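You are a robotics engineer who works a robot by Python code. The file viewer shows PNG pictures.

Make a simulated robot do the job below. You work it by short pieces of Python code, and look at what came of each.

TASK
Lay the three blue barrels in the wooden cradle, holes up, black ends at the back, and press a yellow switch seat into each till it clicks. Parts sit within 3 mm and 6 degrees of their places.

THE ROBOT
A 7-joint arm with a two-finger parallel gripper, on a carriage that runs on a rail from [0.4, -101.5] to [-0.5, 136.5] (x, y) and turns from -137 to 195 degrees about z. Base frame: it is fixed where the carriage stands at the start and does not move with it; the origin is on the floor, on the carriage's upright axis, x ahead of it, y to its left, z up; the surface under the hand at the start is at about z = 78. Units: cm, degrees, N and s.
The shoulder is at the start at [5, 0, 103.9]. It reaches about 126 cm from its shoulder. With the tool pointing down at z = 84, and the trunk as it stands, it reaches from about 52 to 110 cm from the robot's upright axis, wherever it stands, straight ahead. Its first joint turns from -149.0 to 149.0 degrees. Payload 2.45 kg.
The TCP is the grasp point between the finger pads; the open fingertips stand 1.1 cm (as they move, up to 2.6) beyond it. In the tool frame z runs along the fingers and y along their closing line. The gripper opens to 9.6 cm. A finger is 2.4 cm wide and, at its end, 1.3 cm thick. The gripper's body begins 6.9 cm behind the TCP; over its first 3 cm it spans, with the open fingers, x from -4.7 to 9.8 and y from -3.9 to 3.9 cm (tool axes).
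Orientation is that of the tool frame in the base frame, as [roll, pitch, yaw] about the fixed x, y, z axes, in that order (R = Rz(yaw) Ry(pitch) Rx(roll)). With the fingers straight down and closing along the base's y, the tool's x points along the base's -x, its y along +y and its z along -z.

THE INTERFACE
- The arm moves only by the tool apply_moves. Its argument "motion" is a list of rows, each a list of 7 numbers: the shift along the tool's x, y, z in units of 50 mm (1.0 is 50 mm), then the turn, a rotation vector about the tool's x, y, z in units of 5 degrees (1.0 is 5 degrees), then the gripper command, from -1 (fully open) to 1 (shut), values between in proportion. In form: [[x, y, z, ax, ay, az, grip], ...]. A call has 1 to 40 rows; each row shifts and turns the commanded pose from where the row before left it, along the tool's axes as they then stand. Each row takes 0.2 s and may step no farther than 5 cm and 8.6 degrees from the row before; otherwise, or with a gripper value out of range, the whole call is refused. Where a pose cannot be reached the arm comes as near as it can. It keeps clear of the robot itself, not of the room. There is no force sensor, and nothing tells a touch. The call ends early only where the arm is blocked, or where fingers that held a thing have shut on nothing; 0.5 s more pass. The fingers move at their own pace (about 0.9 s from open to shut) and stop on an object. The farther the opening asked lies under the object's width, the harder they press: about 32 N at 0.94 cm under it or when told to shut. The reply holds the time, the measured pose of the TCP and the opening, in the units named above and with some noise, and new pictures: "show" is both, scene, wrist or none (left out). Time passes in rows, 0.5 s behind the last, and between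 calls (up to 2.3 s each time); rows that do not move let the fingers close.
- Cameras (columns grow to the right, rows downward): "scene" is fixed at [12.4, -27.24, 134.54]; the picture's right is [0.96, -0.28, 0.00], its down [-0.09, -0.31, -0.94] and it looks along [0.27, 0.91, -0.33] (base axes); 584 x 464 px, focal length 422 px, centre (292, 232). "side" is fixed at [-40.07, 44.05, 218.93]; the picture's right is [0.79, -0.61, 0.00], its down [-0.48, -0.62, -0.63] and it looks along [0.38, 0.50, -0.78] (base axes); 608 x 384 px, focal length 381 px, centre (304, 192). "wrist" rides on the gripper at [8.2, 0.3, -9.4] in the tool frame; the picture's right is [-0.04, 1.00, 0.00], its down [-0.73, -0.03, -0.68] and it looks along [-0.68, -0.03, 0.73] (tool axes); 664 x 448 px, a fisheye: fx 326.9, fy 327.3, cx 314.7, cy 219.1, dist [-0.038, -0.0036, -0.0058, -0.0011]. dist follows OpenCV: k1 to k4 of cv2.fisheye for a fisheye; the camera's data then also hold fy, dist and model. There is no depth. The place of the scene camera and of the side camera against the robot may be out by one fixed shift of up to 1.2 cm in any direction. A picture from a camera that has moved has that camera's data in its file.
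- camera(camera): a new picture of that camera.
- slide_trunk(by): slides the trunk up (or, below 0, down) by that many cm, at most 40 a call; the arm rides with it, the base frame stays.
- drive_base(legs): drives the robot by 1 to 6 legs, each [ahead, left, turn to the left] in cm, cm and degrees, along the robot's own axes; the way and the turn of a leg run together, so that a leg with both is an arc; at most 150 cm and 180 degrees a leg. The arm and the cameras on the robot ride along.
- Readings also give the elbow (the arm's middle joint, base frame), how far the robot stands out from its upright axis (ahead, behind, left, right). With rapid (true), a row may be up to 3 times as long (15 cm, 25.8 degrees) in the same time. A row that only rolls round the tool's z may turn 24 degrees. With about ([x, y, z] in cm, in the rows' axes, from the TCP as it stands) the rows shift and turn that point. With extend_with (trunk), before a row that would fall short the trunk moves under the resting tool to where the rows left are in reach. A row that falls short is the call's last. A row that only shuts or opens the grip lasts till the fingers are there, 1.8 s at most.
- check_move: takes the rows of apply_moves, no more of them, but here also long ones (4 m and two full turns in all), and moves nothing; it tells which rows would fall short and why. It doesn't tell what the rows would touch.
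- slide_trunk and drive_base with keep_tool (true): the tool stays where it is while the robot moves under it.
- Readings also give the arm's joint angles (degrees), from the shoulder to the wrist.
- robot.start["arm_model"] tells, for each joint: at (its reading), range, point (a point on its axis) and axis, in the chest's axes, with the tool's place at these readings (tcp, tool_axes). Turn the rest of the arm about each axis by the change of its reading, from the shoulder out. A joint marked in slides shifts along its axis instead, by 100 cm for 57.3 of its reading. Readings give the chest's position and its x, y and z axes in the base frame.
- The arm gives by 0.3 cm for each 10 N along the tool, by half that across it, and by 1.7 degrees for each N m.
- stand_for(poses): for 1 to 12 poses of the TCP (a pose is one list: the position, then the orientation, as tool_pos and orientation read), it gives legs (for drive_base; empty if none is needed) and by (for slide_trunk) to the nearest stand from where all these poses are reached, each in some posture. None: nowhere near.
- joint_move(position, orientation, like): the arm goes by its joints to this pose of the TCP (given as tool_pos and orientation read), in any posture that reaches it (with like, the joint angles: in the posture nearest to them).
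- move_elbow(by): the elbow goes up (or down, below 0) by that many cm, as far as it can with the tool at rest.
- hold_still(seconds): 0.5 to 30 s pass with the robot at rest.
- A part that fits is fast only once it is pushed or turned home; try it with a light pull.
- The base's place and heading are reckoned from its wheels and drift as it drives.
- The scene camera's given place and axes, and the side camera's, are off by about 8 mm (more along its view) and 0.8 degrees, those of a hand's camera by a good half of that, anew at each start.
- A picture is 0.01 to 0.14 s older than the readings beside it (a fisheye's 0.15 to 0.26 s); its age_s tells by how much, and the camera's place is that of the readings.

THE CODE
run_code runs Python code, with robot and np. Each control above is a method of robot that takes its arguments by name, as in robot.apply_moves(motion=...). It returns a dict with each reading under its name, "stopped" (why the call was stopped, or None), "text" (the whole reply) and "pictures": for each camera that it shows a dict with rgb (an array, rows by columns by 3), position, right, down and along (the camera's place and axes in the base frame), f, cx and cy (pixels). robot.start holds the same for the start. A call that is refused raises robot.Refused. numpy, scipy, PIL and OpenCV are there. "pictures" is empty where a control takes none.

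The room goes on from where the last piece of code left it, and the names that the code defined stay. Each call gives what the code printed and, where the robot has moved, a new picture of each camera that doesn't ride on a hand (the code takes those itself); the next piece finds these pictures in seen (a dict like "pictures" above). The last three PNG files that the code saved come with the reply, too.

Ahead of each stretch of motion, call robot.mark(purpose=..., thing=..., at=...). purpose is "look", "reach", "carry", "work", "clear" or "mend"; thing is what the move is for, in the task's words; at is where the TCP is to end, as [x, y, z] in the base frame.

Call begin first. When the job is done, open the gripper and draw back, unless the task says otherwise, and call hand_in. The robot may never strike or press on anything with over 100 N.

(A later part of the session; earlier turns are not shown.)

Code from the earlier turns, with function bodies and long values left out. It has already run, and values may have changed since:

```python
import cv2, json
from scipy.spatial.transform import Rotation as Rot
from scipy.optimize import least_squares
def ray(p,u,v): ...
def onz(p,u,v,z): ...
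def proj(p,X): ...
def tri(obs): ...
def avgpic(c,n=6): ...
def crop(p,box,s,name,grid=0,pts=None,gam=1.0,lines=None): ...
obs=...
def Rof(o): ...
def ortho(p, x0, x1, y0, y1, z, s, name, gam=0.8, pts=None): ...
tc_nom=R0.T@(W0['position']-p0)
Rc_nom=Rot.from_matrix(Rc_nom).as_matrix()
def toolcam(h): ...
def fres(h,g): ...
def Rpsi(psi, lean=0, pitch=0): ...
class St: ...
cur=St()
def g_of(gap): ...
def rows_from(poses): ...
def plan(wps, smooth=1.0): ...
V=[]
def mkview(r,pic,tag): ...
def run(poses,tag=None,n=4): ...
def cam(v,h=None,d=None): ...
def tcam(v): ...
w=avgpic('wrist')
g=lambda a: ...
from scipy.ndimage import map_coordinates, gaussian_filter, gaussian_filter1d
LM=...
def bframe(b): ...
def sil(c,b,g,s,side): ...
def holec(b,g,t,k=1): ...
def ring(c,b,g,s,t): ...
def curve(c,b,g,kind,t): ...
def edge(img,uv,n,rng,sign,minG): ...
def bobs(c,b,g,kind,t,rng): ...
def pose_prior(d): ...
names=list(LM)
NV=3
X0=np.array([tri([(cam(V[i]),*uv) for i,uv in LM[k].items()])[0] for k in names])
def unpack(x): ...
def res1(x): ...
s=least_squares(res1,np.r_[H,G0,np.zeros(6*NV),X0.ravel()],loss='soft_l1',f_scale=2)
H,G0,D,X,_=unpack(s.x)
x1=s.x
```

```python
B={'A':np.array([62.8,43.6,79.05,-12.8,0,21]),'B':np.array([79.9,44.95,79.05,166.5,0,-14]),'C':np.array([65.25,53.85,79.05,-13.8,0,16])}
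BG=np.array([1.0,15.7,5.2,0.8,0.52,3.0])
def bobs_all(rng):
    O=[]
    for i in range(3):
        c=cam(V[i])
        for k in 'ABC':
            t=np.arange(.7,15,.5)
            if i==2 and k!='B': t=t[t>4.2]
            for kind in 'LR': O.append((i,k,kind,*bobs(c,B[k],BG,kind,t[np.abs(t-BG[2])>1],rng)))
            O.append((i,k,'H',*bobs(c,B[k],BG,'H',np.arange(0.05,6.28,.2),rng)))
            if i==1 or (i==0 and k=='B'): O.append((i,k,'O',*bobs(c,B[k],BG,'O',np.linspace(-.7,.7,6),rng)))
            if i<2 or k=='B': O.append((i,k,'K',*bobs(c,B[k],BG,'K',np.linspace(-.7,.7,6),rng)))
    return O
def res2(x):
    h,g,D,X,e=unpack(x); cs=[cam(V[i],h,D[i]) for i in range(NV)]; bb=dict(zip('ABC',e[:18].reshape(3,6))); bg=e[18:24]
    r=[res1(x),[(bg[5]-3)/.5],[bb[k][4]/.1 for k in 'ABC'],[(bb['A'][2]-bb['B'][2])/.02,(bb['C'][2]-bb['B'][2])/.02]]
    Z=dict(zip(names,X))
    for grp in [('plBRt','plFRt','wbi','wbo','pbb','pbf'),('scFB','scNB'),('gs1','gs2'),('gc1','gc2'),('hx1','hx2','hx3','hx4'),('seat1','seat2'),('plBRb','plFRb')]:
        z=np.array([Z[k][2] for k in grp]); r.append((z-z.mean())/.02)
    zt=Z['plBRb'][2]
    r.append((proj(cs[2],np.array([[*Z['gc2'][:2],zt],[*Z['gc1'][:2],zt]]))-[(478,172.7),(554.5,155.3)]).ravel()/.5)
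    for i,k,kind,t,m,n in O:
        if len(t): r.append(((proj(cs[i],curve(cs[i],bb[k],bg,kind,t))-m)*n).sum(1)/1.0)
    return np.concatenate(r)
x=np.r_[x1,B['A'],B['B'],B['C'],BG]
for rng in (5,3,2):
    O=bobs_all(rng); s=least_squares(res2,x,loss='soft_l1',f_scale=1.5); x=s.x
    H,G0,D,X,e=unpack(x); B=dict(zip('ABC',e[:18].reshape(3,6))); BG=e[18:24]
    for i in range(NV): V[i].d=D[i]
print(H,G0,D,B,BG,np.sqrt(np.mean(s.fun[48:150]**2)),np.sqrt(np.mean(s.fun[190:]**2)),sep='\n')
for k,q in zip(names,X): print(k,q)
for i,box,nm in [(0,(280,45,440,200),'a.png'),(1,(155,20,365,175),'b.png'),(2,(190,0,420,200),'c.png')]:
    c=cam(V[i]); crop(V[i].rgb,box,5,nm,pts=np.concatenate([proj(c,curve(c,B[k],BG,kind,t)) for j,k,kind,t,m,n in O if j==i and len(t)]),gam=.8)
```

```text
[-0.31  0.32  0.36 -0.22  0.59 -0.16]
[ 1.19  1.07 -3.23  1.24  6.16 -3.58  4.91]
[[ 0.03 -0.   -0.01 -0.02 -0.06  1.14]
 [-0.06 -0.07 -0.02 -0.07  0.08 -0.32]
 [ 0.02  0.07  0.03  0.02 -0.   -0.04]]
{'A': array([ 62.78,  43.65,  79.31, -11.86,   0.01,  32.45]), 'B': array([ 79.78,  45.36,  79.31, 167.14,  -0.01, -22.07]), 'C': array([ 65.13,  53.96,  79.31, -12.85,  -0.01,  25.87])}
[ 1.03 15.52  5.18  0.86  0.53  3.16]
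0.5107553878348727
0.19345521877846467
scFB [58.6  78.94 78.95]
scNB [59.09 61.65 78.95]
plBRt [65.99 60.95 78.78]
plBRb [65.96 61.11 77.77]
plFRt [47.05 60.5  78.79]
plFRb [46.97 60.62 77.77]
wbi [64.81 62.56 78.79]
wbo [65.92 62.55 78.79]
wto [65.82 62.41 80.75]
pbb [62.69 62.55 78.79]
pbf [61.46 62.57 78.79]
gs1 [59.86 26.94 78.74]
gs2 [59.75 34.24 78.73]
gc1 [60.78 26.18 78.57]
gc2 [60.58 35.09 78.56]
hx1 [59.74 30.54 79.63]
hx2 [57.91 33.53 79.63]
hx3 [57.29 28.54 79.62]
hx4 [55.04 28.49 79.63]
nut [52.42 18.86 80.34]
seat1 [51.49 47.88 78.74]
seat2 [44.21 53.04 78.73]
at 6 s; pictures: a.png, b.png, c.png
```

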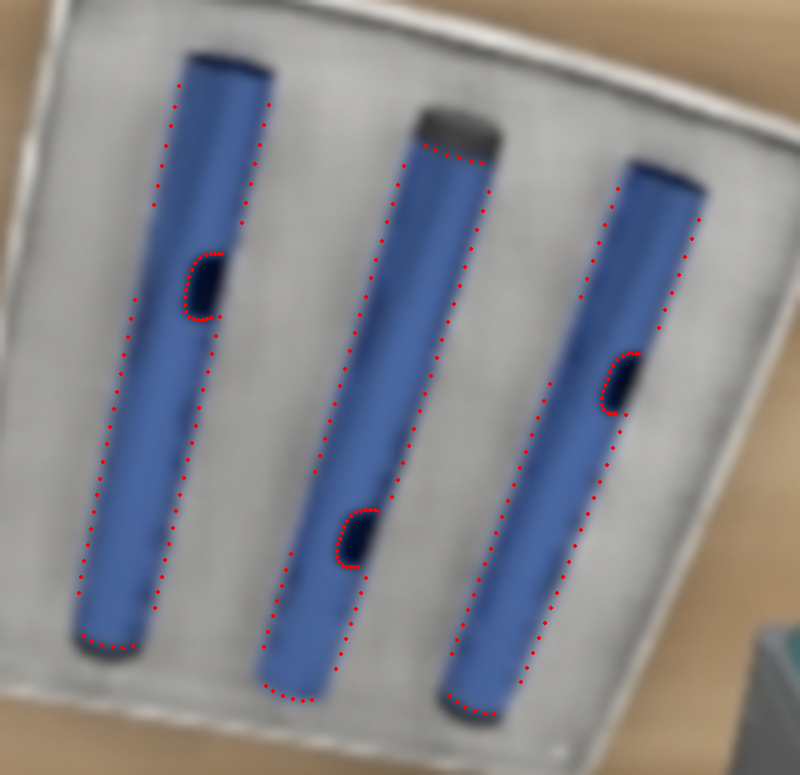

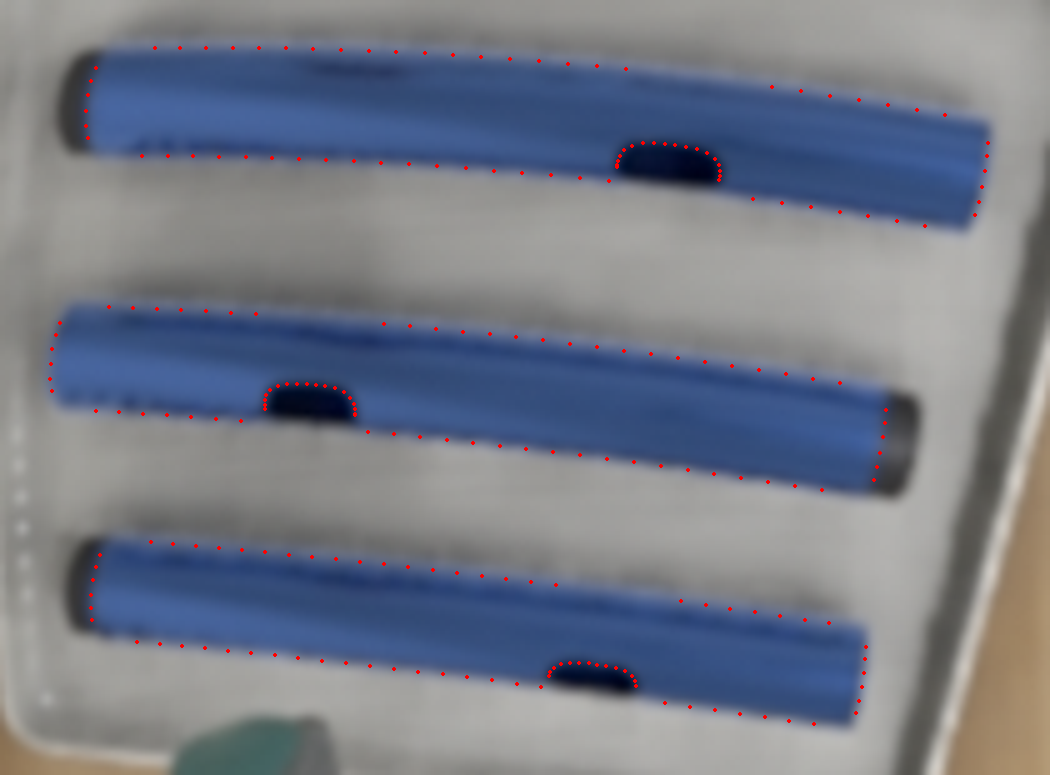

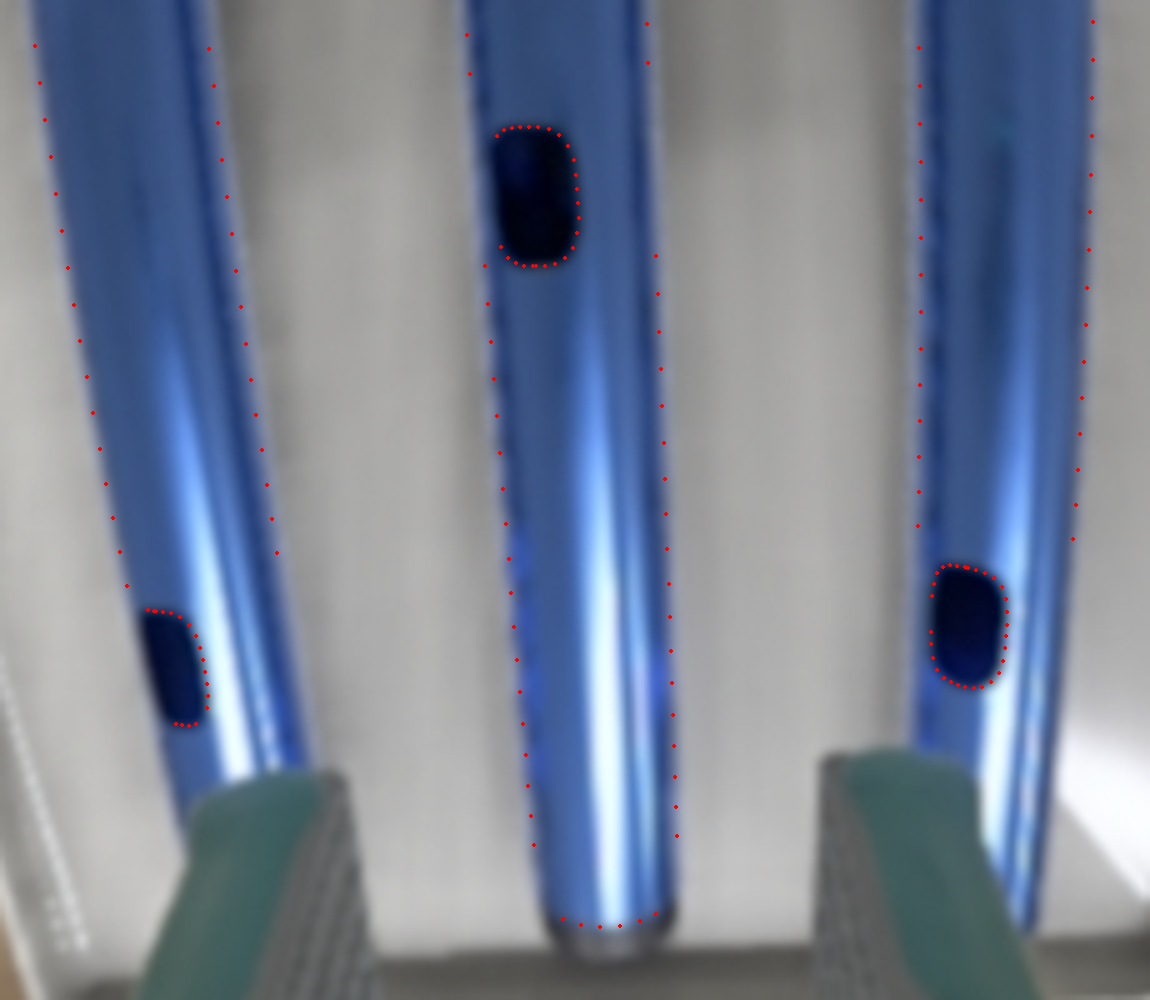

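```python
for i,(lag,tot) in {1:(1.4,90),2:(1.15,77)}.items():
    V[i].R=Rot.from_euler('z',-lag,degrees=True).as_matrix()@V[i].R; V[i].p=V[i].p-(V[i].pc-V[i-1].pc)*lag/tot
x[13:31]=0
s=least_squares(res2,x,loss='soft_l1',f_scale=1.5); x=s.x
H,G0,D,X,e=unpack(x); B=dict(zip('ABC',e[:18].reshape(3,6))); BG=e[18:24]
for i in range(NV): V[i].d=D[i]
x2=x.copy(); O2=O
print(H,G0,D,B,BG,np.sqrt(np.mean(s.fun[48:150]**2)),np.sqrt(np.mean(s.fun[190:]**2)),np.sqrt(np.diag(np.linalg.inv(s.jac.T@s.jac)))[:6],s.fun[:24],sep='\n')
for k,q in zip(names,X): print(k,q)
def onx(c,u,v,xx):
    o,d=ray(c,u,v); return o+d*(xx-o[0])/d[0]
for i,uvs in enumerate([[(109.5,266),(509.5,257)],[(152.5,244),(463.3,235.3)],[(199,231.5),(410.5,226)]]):
    print(V[i].gap,[onx(toolcam(H),*uv,G0[3]) for uv in uvs])
pts=np.array([[xx,y,z] for xx in (-1.2,1.2) for y in (-1.91,1.91,-3.21,3.21) for z in (2.6,2.3,0,-1.7)])
crop(V[2].rgb,(170,135,440,285),5,'a.png',pts=proj(toolcam(H),pts),gam=.8,grid=10)
```

```text
[-0.32  0.31  0.37 -0.26  0.6  -0.23]
[ 1.18  1.07 -3.23  1.19  6.19 -3.54  4.9 ]
[[ 0.01  0.01  0.    0.02 -0.04  0.09]
 [-0.04 -0.02 -0.05 -0.07  0.04 -0.07]
 [ 0.02  0.01  0.04  0.03  0.01 -0.01]]
{'A': array([ 62.72,  43.69,  79.54, -12.9 ,   0.01,  32.48]), 'B': array([ 79.66,  45.09,  79.54, 166.09,  -0.01, -22.1 ]), 'C': array([ 65.25,  53.9 ,  79.54, -13.89,  -0.01,  25.94])}
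[ 1.02 15.44  5.16  0.86  0.53  3.16]
0.5096840648854587
0.1876927730550307
[0.08 0.06 0.14 0.1  0.12 0.25]
[-0.83  0.15 -0.86 -1.13  0.98 -0.08  1.36  0.85  0.63 -0.23  0.99 -0.52
 -0.74 -0.02 -1.35  0.67 -0.14  0.34 -0.14 -0.33 -0.17 -0.25 -0.18  1.75]
scFB [59.2  78.89 79.16]
scNB [59.38 61.66 79.16]
plBRt [66.23 60.83 79.01]
plBRb [66.22 60.98 78.03]
plFRt [47.39 60.73 79.02]
plFRb [47.33 60.84 78.03]
wbi [65.09 62.46 79.02]
wbo [66.19 62.43 79.01]
wto [66.09 62.29 80.97]
pbb [62.98 62.49 79.02]
pbf [61.76 62.53 79.02]
gs1 [59.54 27.15 79.  ]
gs2 [59.55 34.39 79.  ]
gc1 [60.43 26.37 78.83]
gc2 [60.39 35.22 78.82]
hx1 [59.48 30.72 79.89]
hx2 [57.72 33.72 79.89]
hx3 [57.02 28.78 79.88]
hx4 [54.78 28.77 79.89]
nut [52.02 19.28 80.62]
seat1 [51.57 48.1  78.98]
seat2 [44.43 53.37 78.97]
9.61 [array([ 1.19, -6.19, -3.51]), array([ 1.19,  6.19, -3.56])]
6.95 [array([ 1.19, -4.82, -2.54]), array([ 1.19,  4.88, -2.54])]
3.82 [array([ 1.19, -3.28, -2.01]), array([ 1.19,  3.25, -2.04])]
at 6 s; pictures: a.png
```

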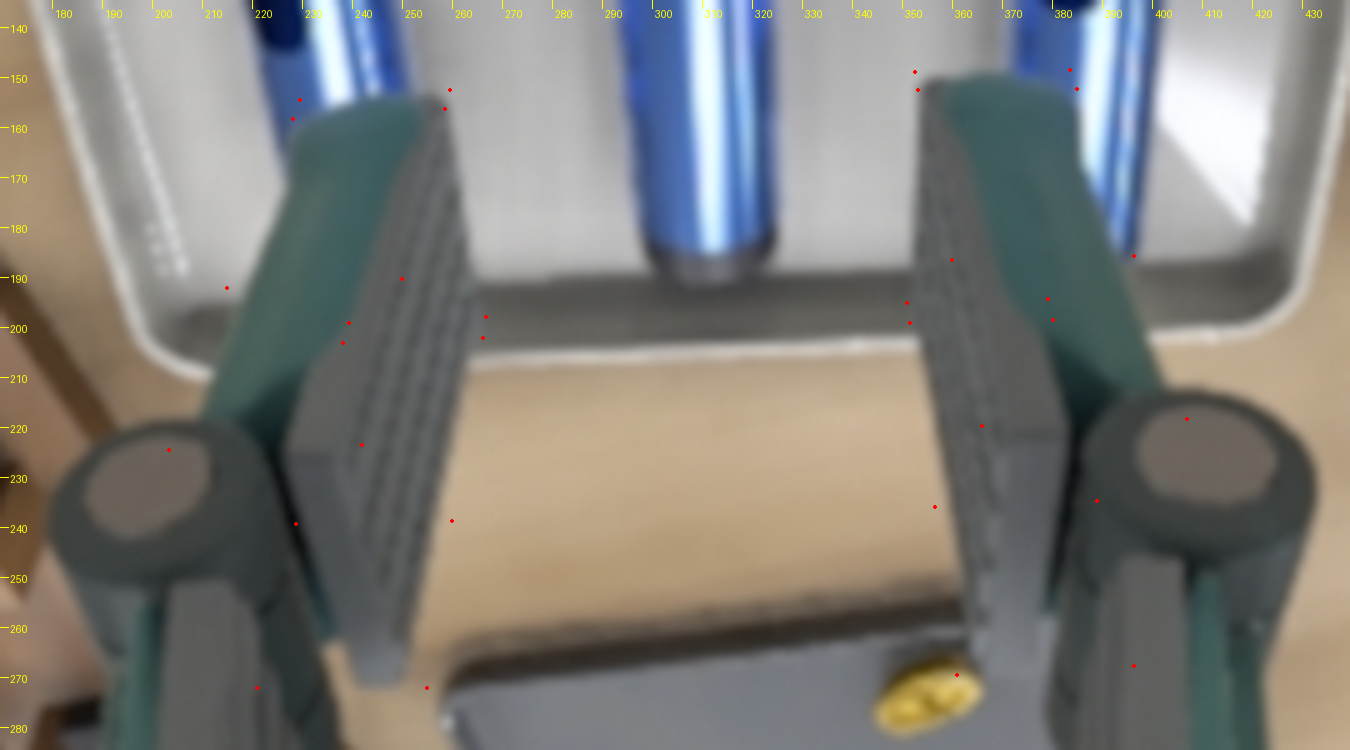

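```python
TIP=2.63
def gpose(b,s,lean,d):
    o,M=bframe(b); R=Rpsi(b[3],lean); return o+M[:,0]*s-R[:,2]*(TIP-d),R
def settle(ps,n=2): return ps+[ps[-1]]*n
def fitbar(c,b0,ts=np.arange(.7,15,.4),free=(0,1,2,3,4,5),rngs=(8,4,2),ends='',prior=(1,1,.5,2,.3,30),hole=True,name=None,box=None,sc=4):
    b=np.array(b0,float); free=list(free); b0=b.copy()
    for rng in rngs:
        O=[(kind,*bobs(c,b,BG,kind,ts[np.abs(ts-BG[2])>1.1],rng)) for kind in 'LR']
        if hole: O.append(('H',*bobs(c,b,BG,'H',np.arange(0.05,6.28,.15),rng)))
        for kind in ends: O.append((kind,*bobs(c,b,BG,kind,np.linspace(-.7,.7,8),rng)))
        def f(y):
            bb=b.copy(); bb[free]=y
            return np.concatenate([((proj(c,curve(c,bb,BG,kind,t))-m)*n).sum(1) for kind,t,m,n in O if len(t)]+[(bb-b0)/np.array(prior)])
        s=least_squares(f,b[free],loss='soft_l1',f_scale=.5); b[free]=s.x
    print('bar',b,'rms %.2f'%np.sqrt(np.mean(s.fun**2)),'n',[len(o[1]) for o in O])
    if name:
        uv=np.concatenate([proj(c,curve(c,b,BG,kind,t)) for kind,t,m,n in O if len(t)])
        crop(c['rgb'],box or (190,0,420,290),sc,name,pts=uv,gam=.8,grid=20)
    return b
pg,Rg=gpose(B['B'],10.2,4,.5); print(pg)
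robot.mark(purpose='reach',thing='middle blue barrel',at=pg.tolist())
v=run(settle(plan([(pg-Rg[:,2]*2.3,Rg,3.2,2)])),'B near')
b=fitbar(cam(v),B['B'],ts=np.arange(3.8,15,.3),name='a.png',ends='K'); print(B['B'],gpose(b,10.2,4,.5)[0])
```

```text
[69.8  47.68 81.67]
rows 8 stopped None t 7.6 pos [69.83, 47.84, 83.87] err [-0.    0.   -0.09] rot err [-0.02 -0.1  -0.09] gap 3.18 q [-37.2, 91.2, 10.2, 10.2, -2.6, -94.2, -129.0] chest [-0.03, -0.01, 103.86]
view 3 B near
bar [ 79.65  45.    79.51 166.2    0.15 -19.76] rms 0.42 n [30, 30, 37, 8]
[ 79.66  45.09  79.54 166.09  -0.01 -22.1 ] [69.78 47.58 81.61]
at 8 s; pictures: scene, side, a.png
```

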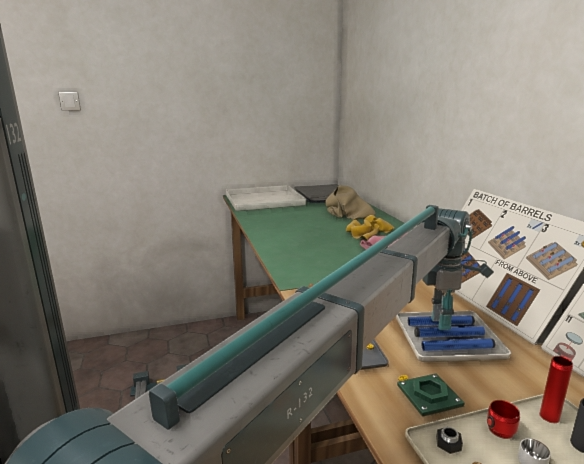

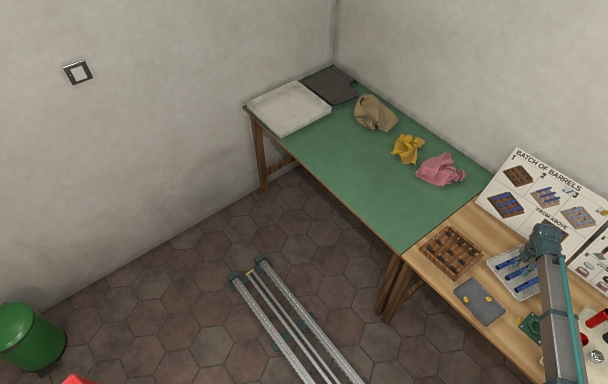

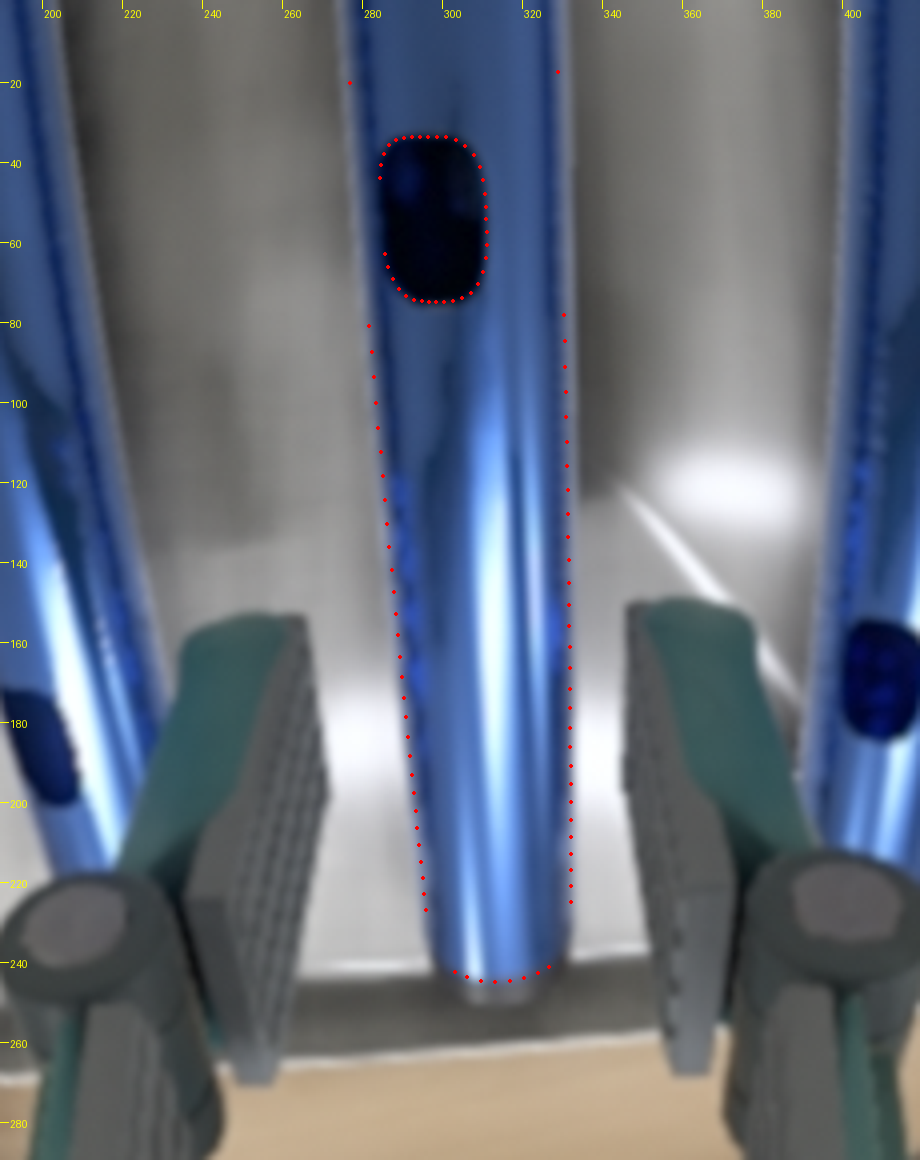

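```python
print(v.p,v.p2,v.pc)
for row in (10,90): print(np.round(v.rgb[row,268:290]).astype(int).T, np.round(v.rgb[row,320:340]).astype(int).T,sep='\n')
pg=np.array([69.79,47.60,81.63]); Rg=Rpsi(166.15,4)
ps=plan([(pg,Rg,2.8,1.2)])
ps+=[(pg,Rg,g) for g in (2.5,2.15,1.8,1.3,1.3,1.3)]
v=run(ps,'B grip')
b=fitbar(cam(v),b,ts=np.r_[np.arange(3.6,8.6,.2),np.arange(13,15,.3)],name='a.png',ends='K')
```

```text
[69.83 47.84 83.87] [69.84 47.78 83.98] [69.83 47.84 83.96]
[[70 70 68 67 66 69 78 79 69 53 37 24 14 10 16 25 30 32 34 34 35 35]
 [68 68 66 66 65 69 79 84 77 63 50 38 28 25 33 43 48 52 53 54 55 54]
 [65 65 64 63 63 69 84 95 96 89 80 72 66 65 74 84 90 94 95 96 96 94]]
[[ 43  43  41  39  33  25  20  31  47  64  79  86  80  69  67  69  71  73
   76  78]
 [ 66  66  64  60  52  44  38  48  62  77  88  91  82  70  66  68  70  72
   74  77]
 [114 114 112 108 100  90  83  90 102 112 115 109  90  72  66  66  68  70
   72  74]]
[[126 126 124 123 122 122 120 119 117 115 114 113 110 102  86  65  46  29
   18  13  19  28]
 [125 125 124 122 121 121 119 118 117 115 113 113 112 107  94  75  58  42
   32  29  36  46]
 [124 124 122 121 120 120 119 117 116 114 113 114 116 117 112 100  88  76
   68  67  76  88]]
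[[ 54  58  57  53  49  44  39  32  30  38  54  74  88  84  63  48  49  51
   53  54]
 [ 83  88  86  81  74  67  60  52  48  55  69  85  95  88  64  48  49  51
   52  53]
 [145 152 150 142 131 120 109  98  92  96 105 115 117 102  71  50  48  50
   51  51]]
rows 10 stopped None t 10.1 pos [69.76, 47.67, 81.57] err [-0.03  0.07 -0.06] rot err [-0.02 -0.1  -0.15] gap 2.25 q [-37.0, 89.5, 10.2, 10.2, -2.6, -92.5, -129.1] chest [-0.03, -0.01, 103.86]
view 4 B grip
bar [ 79.63  45.08  79.62 166.08   0.15 -17.95] rms 0.52 n [21, 21, 37, 8]
at 10 s; pictures: scene, side, a.png
```

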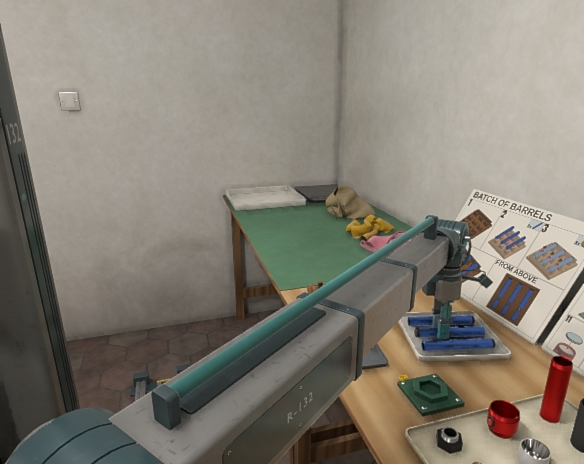

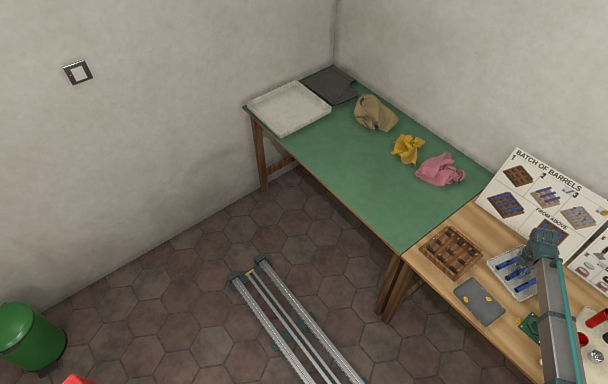

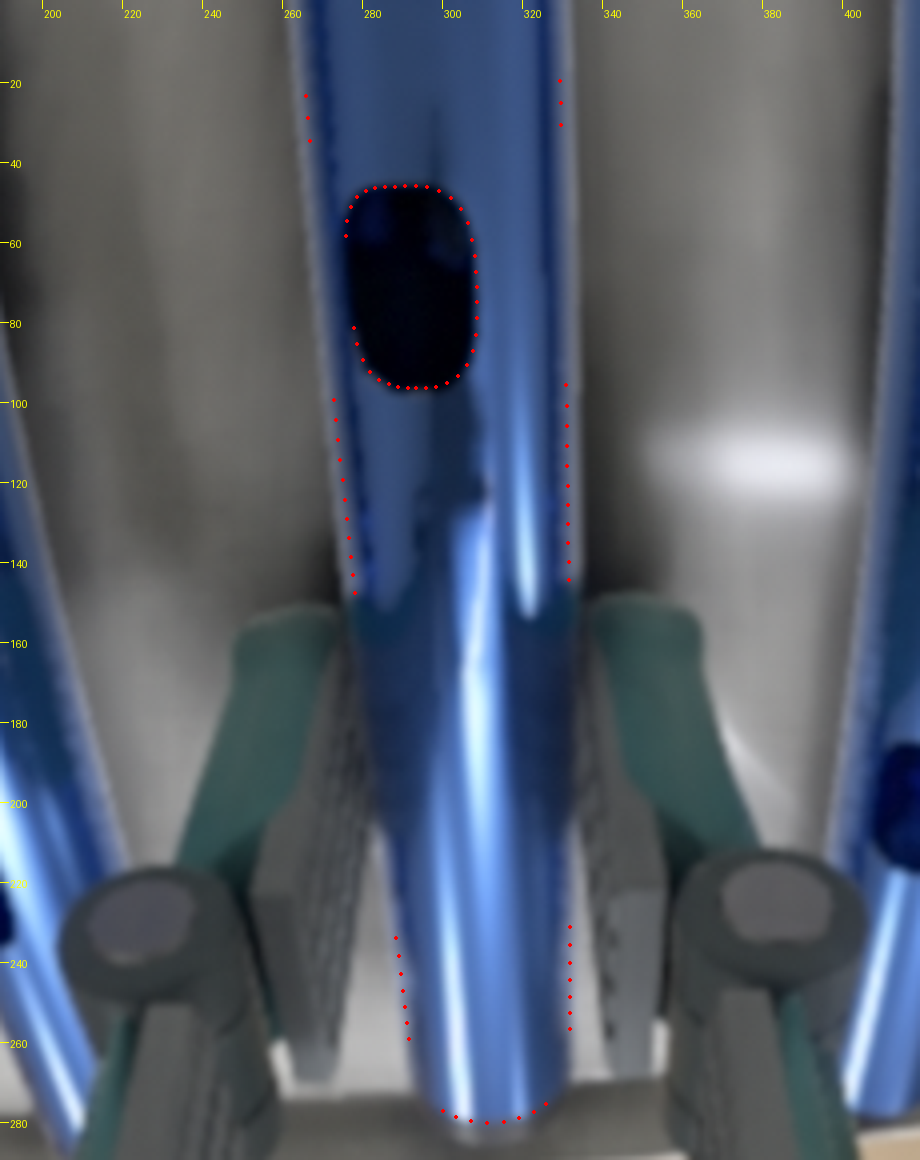

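```python
robot.mark(purpose='carry',thing='middle blue barrel',at=[59.0,70.8,82.8])
ps=settle(plan([(pg+[0,.2,4.5],Rg,1.3,1.5),((63,58,91),Rpsi(75,0),1.3,3)]))
print(robot.check_move(motion=rows_from(ps))['text'])
v=run(ps,'B carry')
crop(v.rgb,(0,0,664,448),2,'a.png',grid=20,gam=.8)
ps=settle(plan([((59,71,88),Rpsi(0.3,-14),1.3,3)]))
print(robot.check_move(motion=rows_from(ps))['text'])
if cur.last['finger_gap']>2:
    v=run(ps,'B over cradle')
    crop(v.rgb,(0,0,664,448),2,'b.png',grid=20,gam=.8)
for v in V[3:]: print(v.p-v.pc,v.p2-v.pc,np.degrees(Rot.from_matrix(v.R@v.Rc.T).as_rotvec()))
```

```text
every row is in reach
rows 19 stopped None t 14.0 pos [62.98, 58.05, 90.87] err [-0.02  0.05 -0.13] rot err [-0.08 -0.29  0.1 ] gap 2.25 q [-45.1, 96.1, 10.5, 10.5, -0.2, -96.1, -30.0] chest [-0.03, -0.01, 103.86]
view 5 B carry
every row is in reach
rows 14 stopped None t 16.9 pos [58.88, 71.05, 87.93] err [-0.12  0.05 -0.07] rot err [ 0.2  0.1 -0. ] gap 2.25 q [-54.7, 93.1, 13.6, 13.6, -8.1, -104.5, 53.1] chest [-0.03, -0.01, 103.86]
view 6 B over cradle
[-0.    0.   -0.09] [ 0.01 -0.05  0.02] [0.08 0.   0.07]
[-0.03  0.07 -0.06] [-0.   -0.09 -0.08] [ 0.05 -0.03  0.04]
[-0.02  0.05 -0.13] [-0.08  0.03 -0.03] [-0.04 -0.23  0.22]
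[-0.12  0.05 -0.07] [ 0.13  0.09 -0.09] [0.01 0.17 0.06]
at 17 s; pictures: scene, side, a.png, b.png
```

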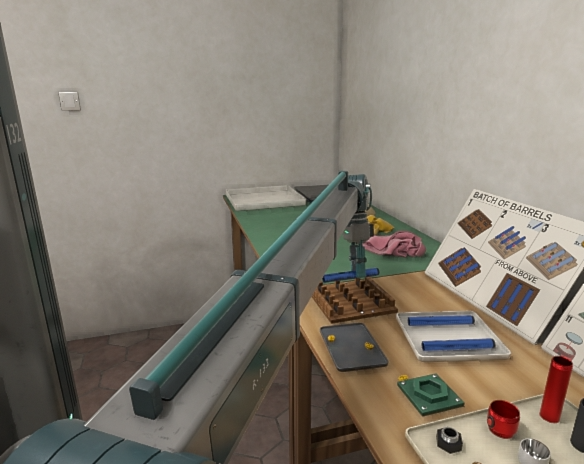

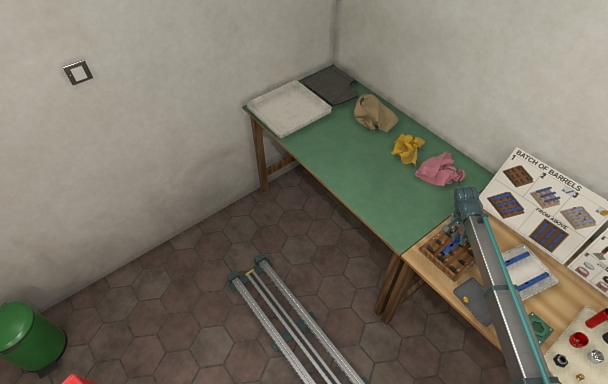

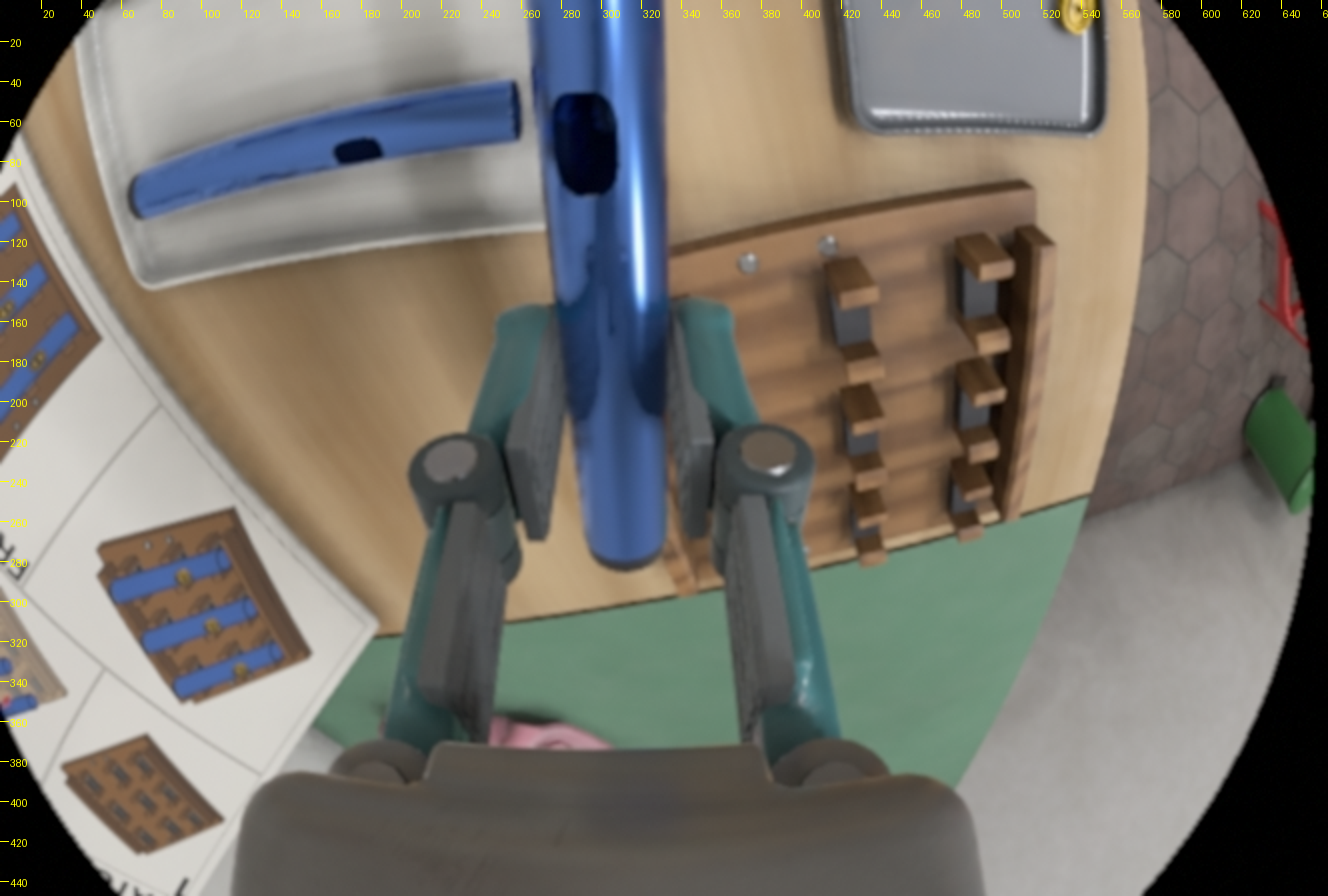

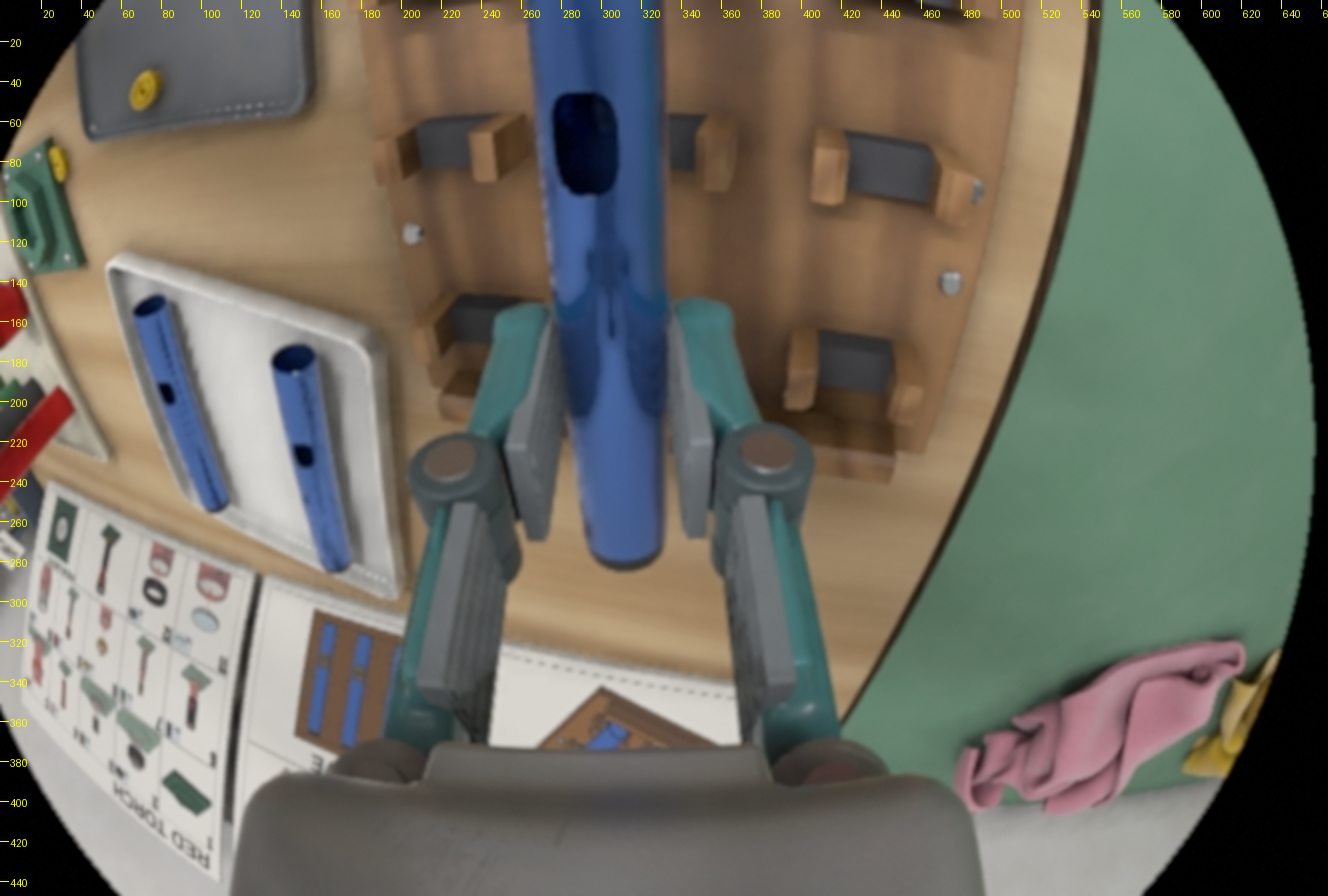

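```python
crop(V[5].rgb,(360,80,540,295),5.5,'a.png',grid=10,gam=.7)
crop(V[6].rgb,(325,45,515,250),5.5,'b.png',grid=10,gam=.7)
C1=avgpic('scene'); crop(C1,(300,250,410,330),11,'c.png',grid=10,gam=.7)
```

```text
at 17 s; pictures: a.png, b.png, c.png
```

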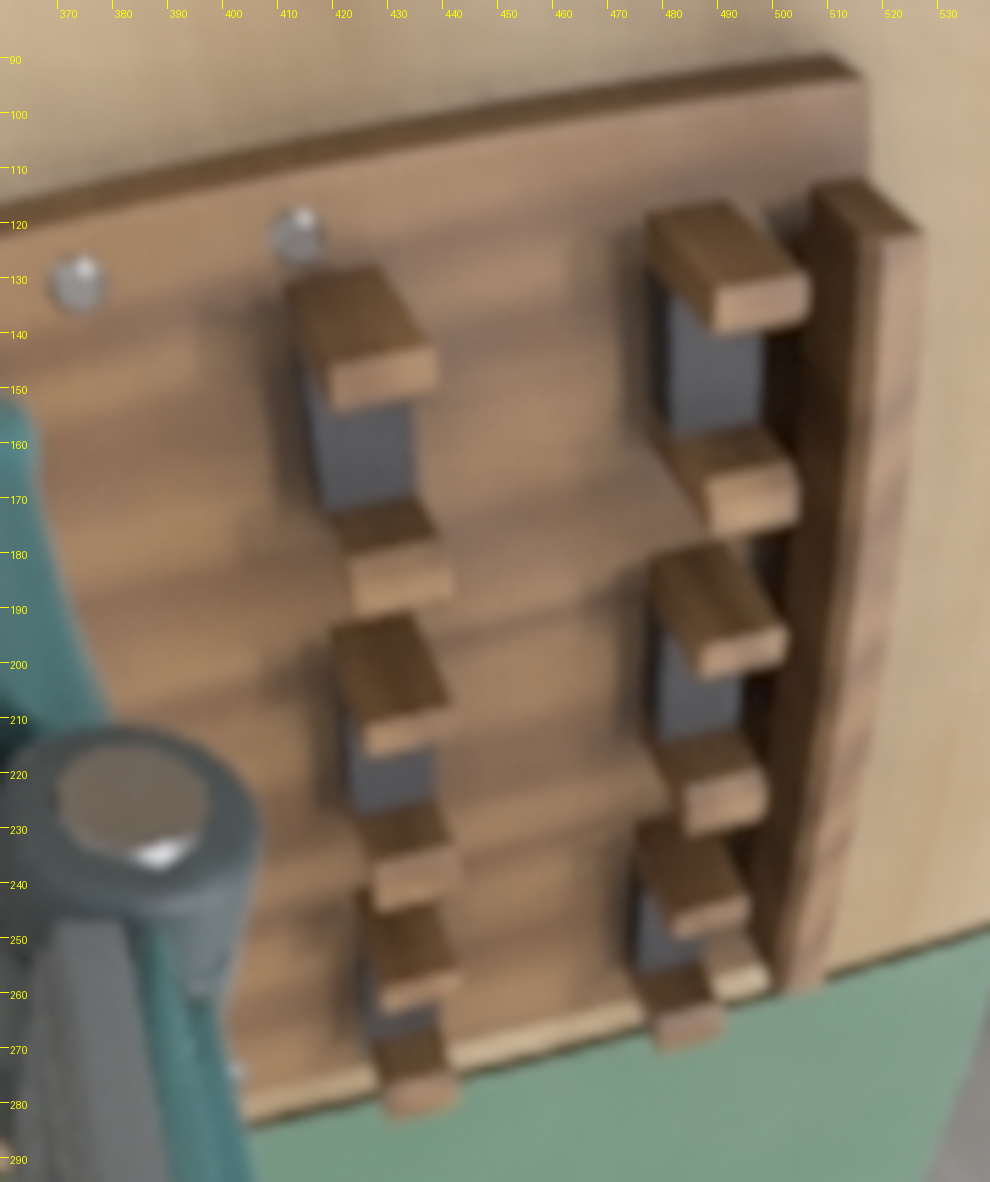

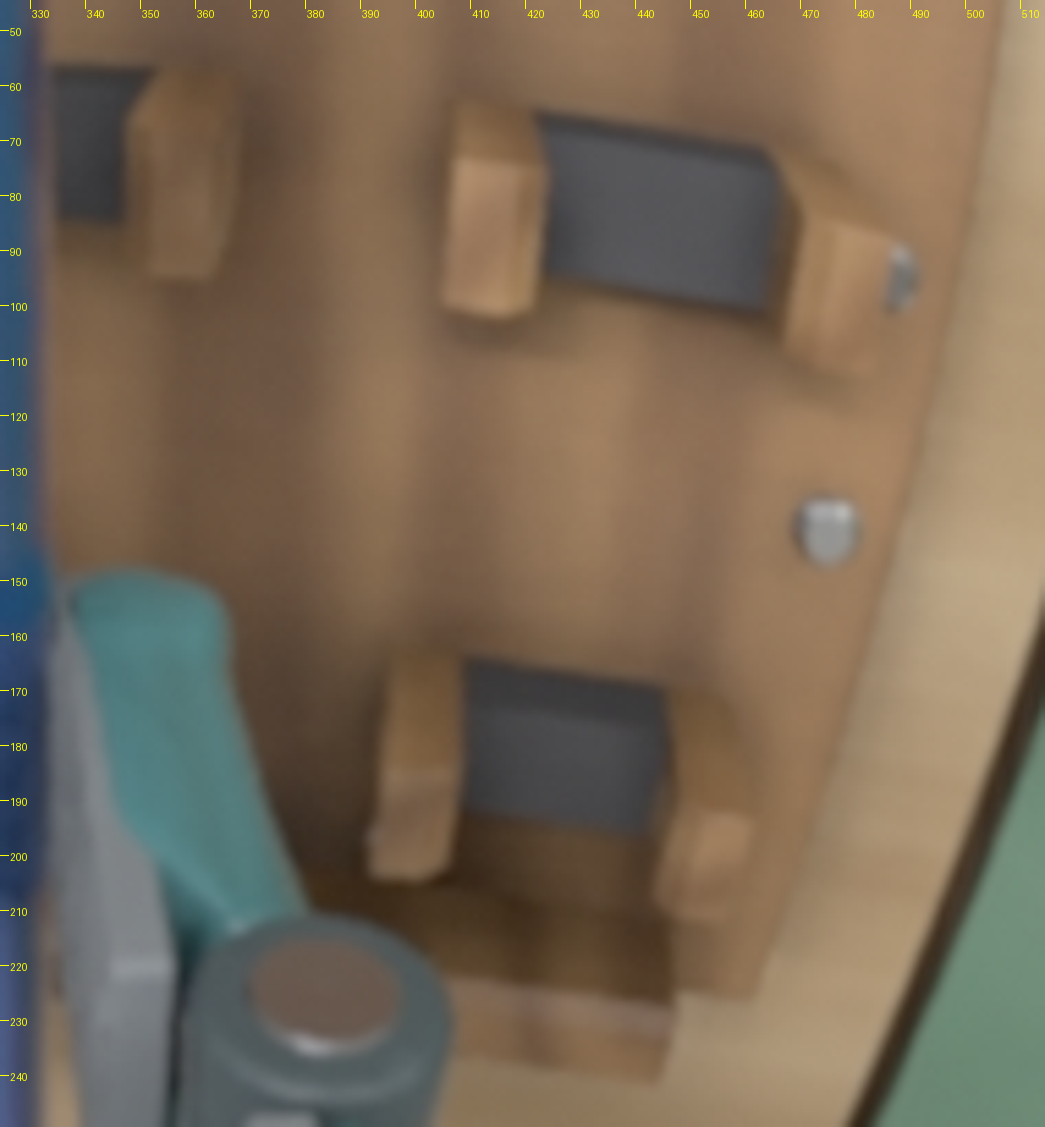

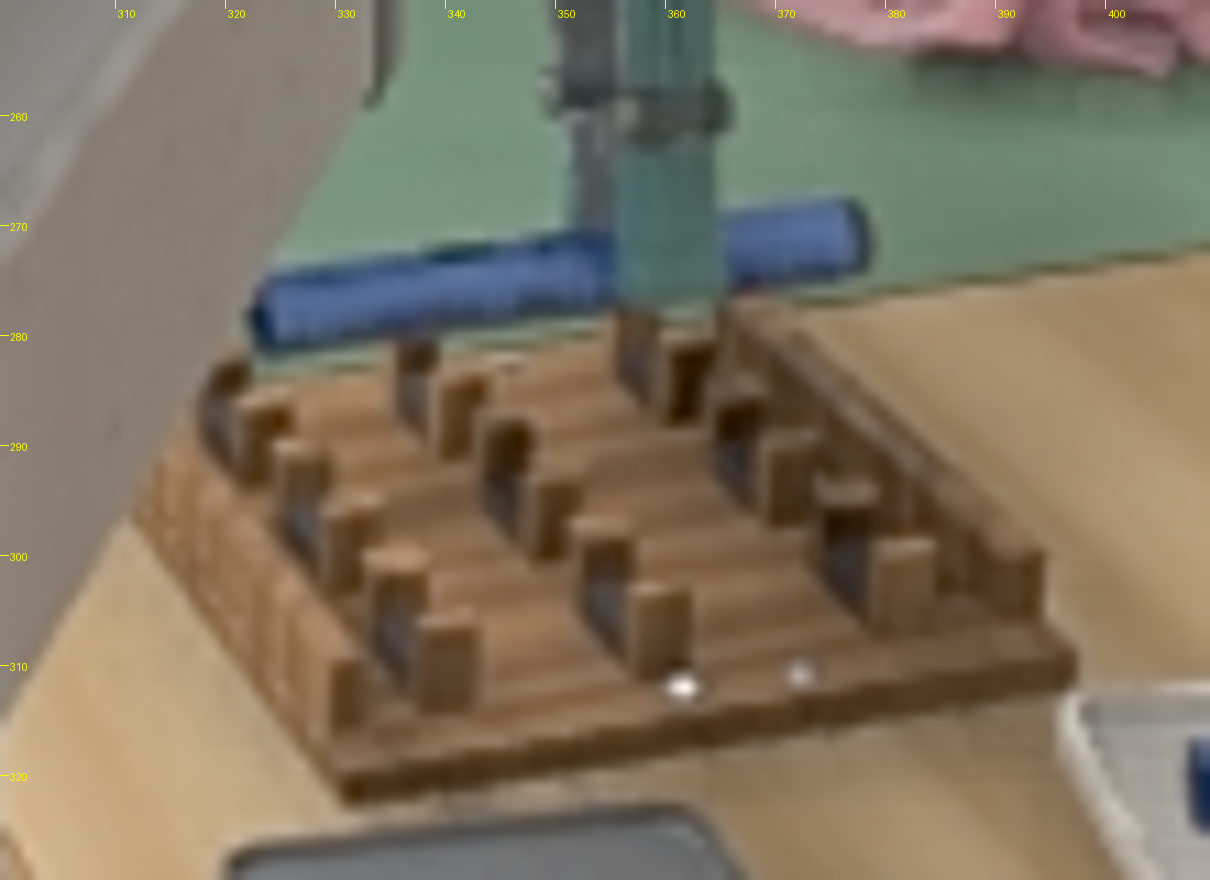

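```python
import itertools
for v in V[3:]: v.p=.6*(v.pc+[0,0,-.06])+.2*(v.p+v.p2); v.R=Rot.from_matrix([v.Rc,v.Rc,v.R,v.Rr]).mean().as_matrix()
for v in V[:3]: v.p=v.p+[0,0,-.04]
_mk=mkview
def mkview(r,pic,tag):
    v=_mk(r,pic,tag); v.pr=(v.p+v.p2)/2; v.Rm=Rot.from_matrix([v.R,v.Rr]).mean().as_matrix()
    print('  mean read err',v.pr-v.pc)
    v.p=.6*(v.pc+[0,0,-.06])+.4*v.pr; v.R=Rot.from_matrix([v.Rc,v.Rm]).mean().as_matrix(); return v
def hinge(gap): y=gap/2+1.37; return y,-7.14+np.sqrt(5.18**2-(y-2.46)**2)
def gmask(v,barrel=False):
    m=np.zeros((448,664),np.uint8); c=toolcam(H); hy,hz=hinge(v.gap)
    def hull(P_): cv2.fillConvexPoly(m,cv2.convexHull(np.round(proj(c,np.array(P_))).astype(np.int32)),1)
    for sg in (-1,1):
        hull([(a,sg*b_,z) for a in (-1.25,1.25) for b_ in (v.gap/2,v.gap/2+1.45) for z in (hz,hz+4.65)])
        hull([(a,sg*(yy+r*np.cos(t)),zz+r*np.sin(t)) for a in (-1.3,1.3) for t in np.arange(0,6.28,.5) for yy,zz,r in ((hy,hz,.85),(2.3,-7.14,.7))])
    if barrel: hull([(a,1.2*np.cos(t),2.1+1.2*np.sin(t)) for a in (-6,0,7.5) for t in np.arange(0,6.28,.3)])
    m[366:]=1; m[v.rgb.max(2)<12]=1
    return cv2.dilate(m,np.ones((9,9),np.uint8))>0
CN='cx cy yaw zt pl pw pt wi ww wh r0 r1 r2 rl gi go ph pad pitch ch'.split()
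CR=np.array([56.8,70.2,.3,78.0,9.43,9.4,1.0,8.28,7.8,2.0,-6.3,-.7,5.6,.7,1.2,2.0,2.2,.8,5.85,.25])
def cmodel(cr):
    cx,cy,yaw,zt,pl,pw,pt,wi,ww,wh,r0,r1,r2,rl,gi,go,ph,pad,pitch,ch=cr
    E=[];Bx=[]
    Bx.append([-pl,-pw,-pt,pl,pw,0])
    for sg in (-1,1):
        for z in (0,-pt):
            E+=[[-pl,sg*pw,z,pl,sg*pw,z],[sg*pl,-pw,z,sg*pl,pw,z]] if z else [[-pl,sg*pw,z,pl,sg*pw,z]]
        Bx.append([min(sg*wi,sg*pl),-ww,0,max(sg*wi,sg*pl),ww,wh-ch]); Bx.append([min(sg*(wi+ch),sg*pl),-ww,0,max(sg*(wi+ch),sg*pl),ww,wh])
        E+=[[sg*wi,-ww,0,sg*wi,ww,0],[sg*wi,-ww,wh-ch,sg*wi,ww,wh-ch],[sg*pl,-ww,wh,sg*pl,ww,wh]]
        for s2 in (-1,1):
            y=s2*ww; E+=[[sg*wi,y,0,sg*pl,y,0],[sg*(wi+ch),y,wh,sg*pl,y,wh],[sg*wi,y,0,sg*wi,y,wh-ch],[sg*pl,y,0,sg*pl,y,wh],[sg*pl,y,0,sg*pl,s2*pw,0]]
    for r in (r0,r1,r2):
        for k in (-1,0,1):
            y0=k*pitch; Bx.append([r-rl,y0-gi,0,r+rl,y0+gi,pad])
            for a in (r-rl,r+rl): E+=[[a,y0-gi,pad,a,y0+gi,pad],[a,y0-gi,0,a,y0+gi,0]]
            for sg in (-1,1):
                yi,yo,yc=y0+sg*gi,y0+sg*go,y0+sg*(gi+ch)
                Bx.append([r-rl,min(yi,yo),0,r+rl,max(yi,yo),ph-ch]); Bx.append([r-rl,min(yc,yo),0,r+rl,max(yc,yo),ph])
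                for y,z in ((yi,pad),(yi,ph-ch),(yo,ph),(yo,0)): E.append([r-rl,y,z,r+rl,y,z])
                for a in (r-rl,r+rl): E+=[[a,yc,ph,a,yo,ph],[a,yo,0,a,yo,ph],[a,yi,0,a,yi,ph-ch]]
    return np.array(E),np.array(Bx),np.array([cx,cy,zt+pt]),Rot.from_euler('z',yaw,degrees=True).as_matrix()
def cpts(mod,ei,t):
    E,Bx,o,M=mod; return o+(E[ei,:3]+(E[ei,3:]-E[ei,:3])*t[:,None])@M.T
def cobs(v,cr,rng,mask,bars=()):
    c=cam(v); mod=cmodel(cr); E,Bx,o,M=mod; ei=[];tt=[]
    L=np.linalg.norm(proj(c,o+E[:,:3]@M.T)-proj(c,o+E[:,3:]@M.T),axis=1)
    for i,l in enumerate(L):
        if l>6: n=max(1,int((l-5)/4)); ei+=[i]*n; tt+=list((2.5+(l-5)*(np.arange(n)+.5)/n)/l)
    ei=np.array(ei);tt=np.array(tt); X=cpts(mod,ei,tt); Xl=(X-o)@M; e=(c['position']-o)@M; d=e-Xl; d/=np.linalg.norm(d,axis=1)[:,None]
    for k in bars: Bx=np.r_[Bx,[[-8.3,k*cr[18]-1.3,cr[17]-.1,8.3,k*cr[18]+1.3,cr[17]+2.4]]]
    t1=(Bx[None,:,:3]+.003-Xl[:,None])/d[:,None]; t2=(Bx[None,:,3:]-.003-Xl[:,None])/d[:,None]
    tn=np.minimum(t1,t2).max(2); tf=np.maximum(t1,t2).min(2); ok=~((tn<tf)&(tf>0)).any(1)
    uv=proj(c,X); dd=proj(c,cpts(mod,ei,tt+1e-3))-uv; dd/=np.linalg.norm(dd,axis=1)[:,None]; n=np.c_[-dd[:,1],dd[:,0]]
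    ok&=(uv[:,0]>4)&(uv[:,0]<659)&(uv[:,1]>4)&(uv[:,1]<440)
    ei,tt,uv,n,dd=ei[ok],tt[ok],uv[ok],n[ok],dd[ok]
    ok=~mask[np.round(uv[:,1]).astype(int),np.round(uv[:,0]).astype(int)]
    df=uv[None]-uv[:,None]; near=(np.abs((df*n[:,None]).sum(2))<3.2)&(np.abs((df*dd[:,None]).sum(2))<2.6)&(ei[None]!=ei[:,None])&(np.abs(n@n.T)>.8)
    ok&=~near.any(1)
    m,o2=edge(v.rgb,uv,n,rng,0,3.0); ok&=o2
    return ei[ok],tt[ok],m[ok],n[ok]
def cdraw(v,box,s,name,extra=None):
    c=cam(v); ei,tt,m,n=cobs(v,CR,2,v.mask,getattr(v,'bars',())); uv=proj(c,cpts(cmodel(CR),ei,tt))
    if extra is not None: uv=np.r_[uv,proj(c,extra)]
    crop(v.rgb,box,s,name,pts=uv,gam=.7,grid=20)
for i,v in enumerate(V): v.mask=gmask(v,i>=4)
for nm,a,b_ in [('scFB',None,(475,141)),('scNB',(373.7,131.3),(205.5,115.7))]:
    print(nm,X[names.index(nm)],onz(cam(V[6]),*b_,79.12),a and onz(cam(V[5]),*a,79.12))
for uv in [(411.5,131),(428,128),(477,118.5),(491.5,116),(507,113.5),(516.5,112),(516.5,93.3),(419.5,194),(434.5,191.3),(475.5,229.5)]: print(uv,onz(cam(V[5]),*uv,79))
for uv in [(408.5,164),(445.5,169.5),(421.5,64),(464,71.3),(461.5,226),(353,56.5)]: print(uv,onz(cam(V[6]),*uv,79))
cdraw(V[5],(330,80,540,305),4.5,'a.png'); cdraw(V[6],(170,0,520,260),3.6,'b.png')
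```

```text
scFB [59.2  78.89 79.16] [59.42 78.89 79.12] None
scNB [59.38 61.66 79.16] [59.33 61.57 79.12] [59.36 61.72 79.12]
(411.5, 131) [56.6  62.45 79.  ]
(428, 128) [55.3  62.49 79.  ]
(477, 118.5) [51.2 62.5 79. ]
(491.5, 116) [49.89 62.5  79.  ]
(507, 113.5) [48.41 62.51 79.  ]
(516.5, 112) [47.46 62.51 79.  ]
(516.5, 93.3) [47.45 60.87 79.  ]
(419.5, 194) [56.65 68.53 79.  ]
(434.5, 191.3) [55.31 68.61 79.  ]
(475.5, 229.5) [51.19 74.63 79.  ]
(408.5, 164) [61.8  75.07 79.  ]
(445.5, 169.5) [61.8  77.48 79.  ]
(421.5, 64) [55.33 75.12 79.  ]
(464, 71.3) [55.34 77.5  79.  ]
(461.5, 226) [66.22 79.7  79.  ]
(353, 56.5) [55.31 71.41 79.  ]
at 17 s; pictures: a.png, b.png
```

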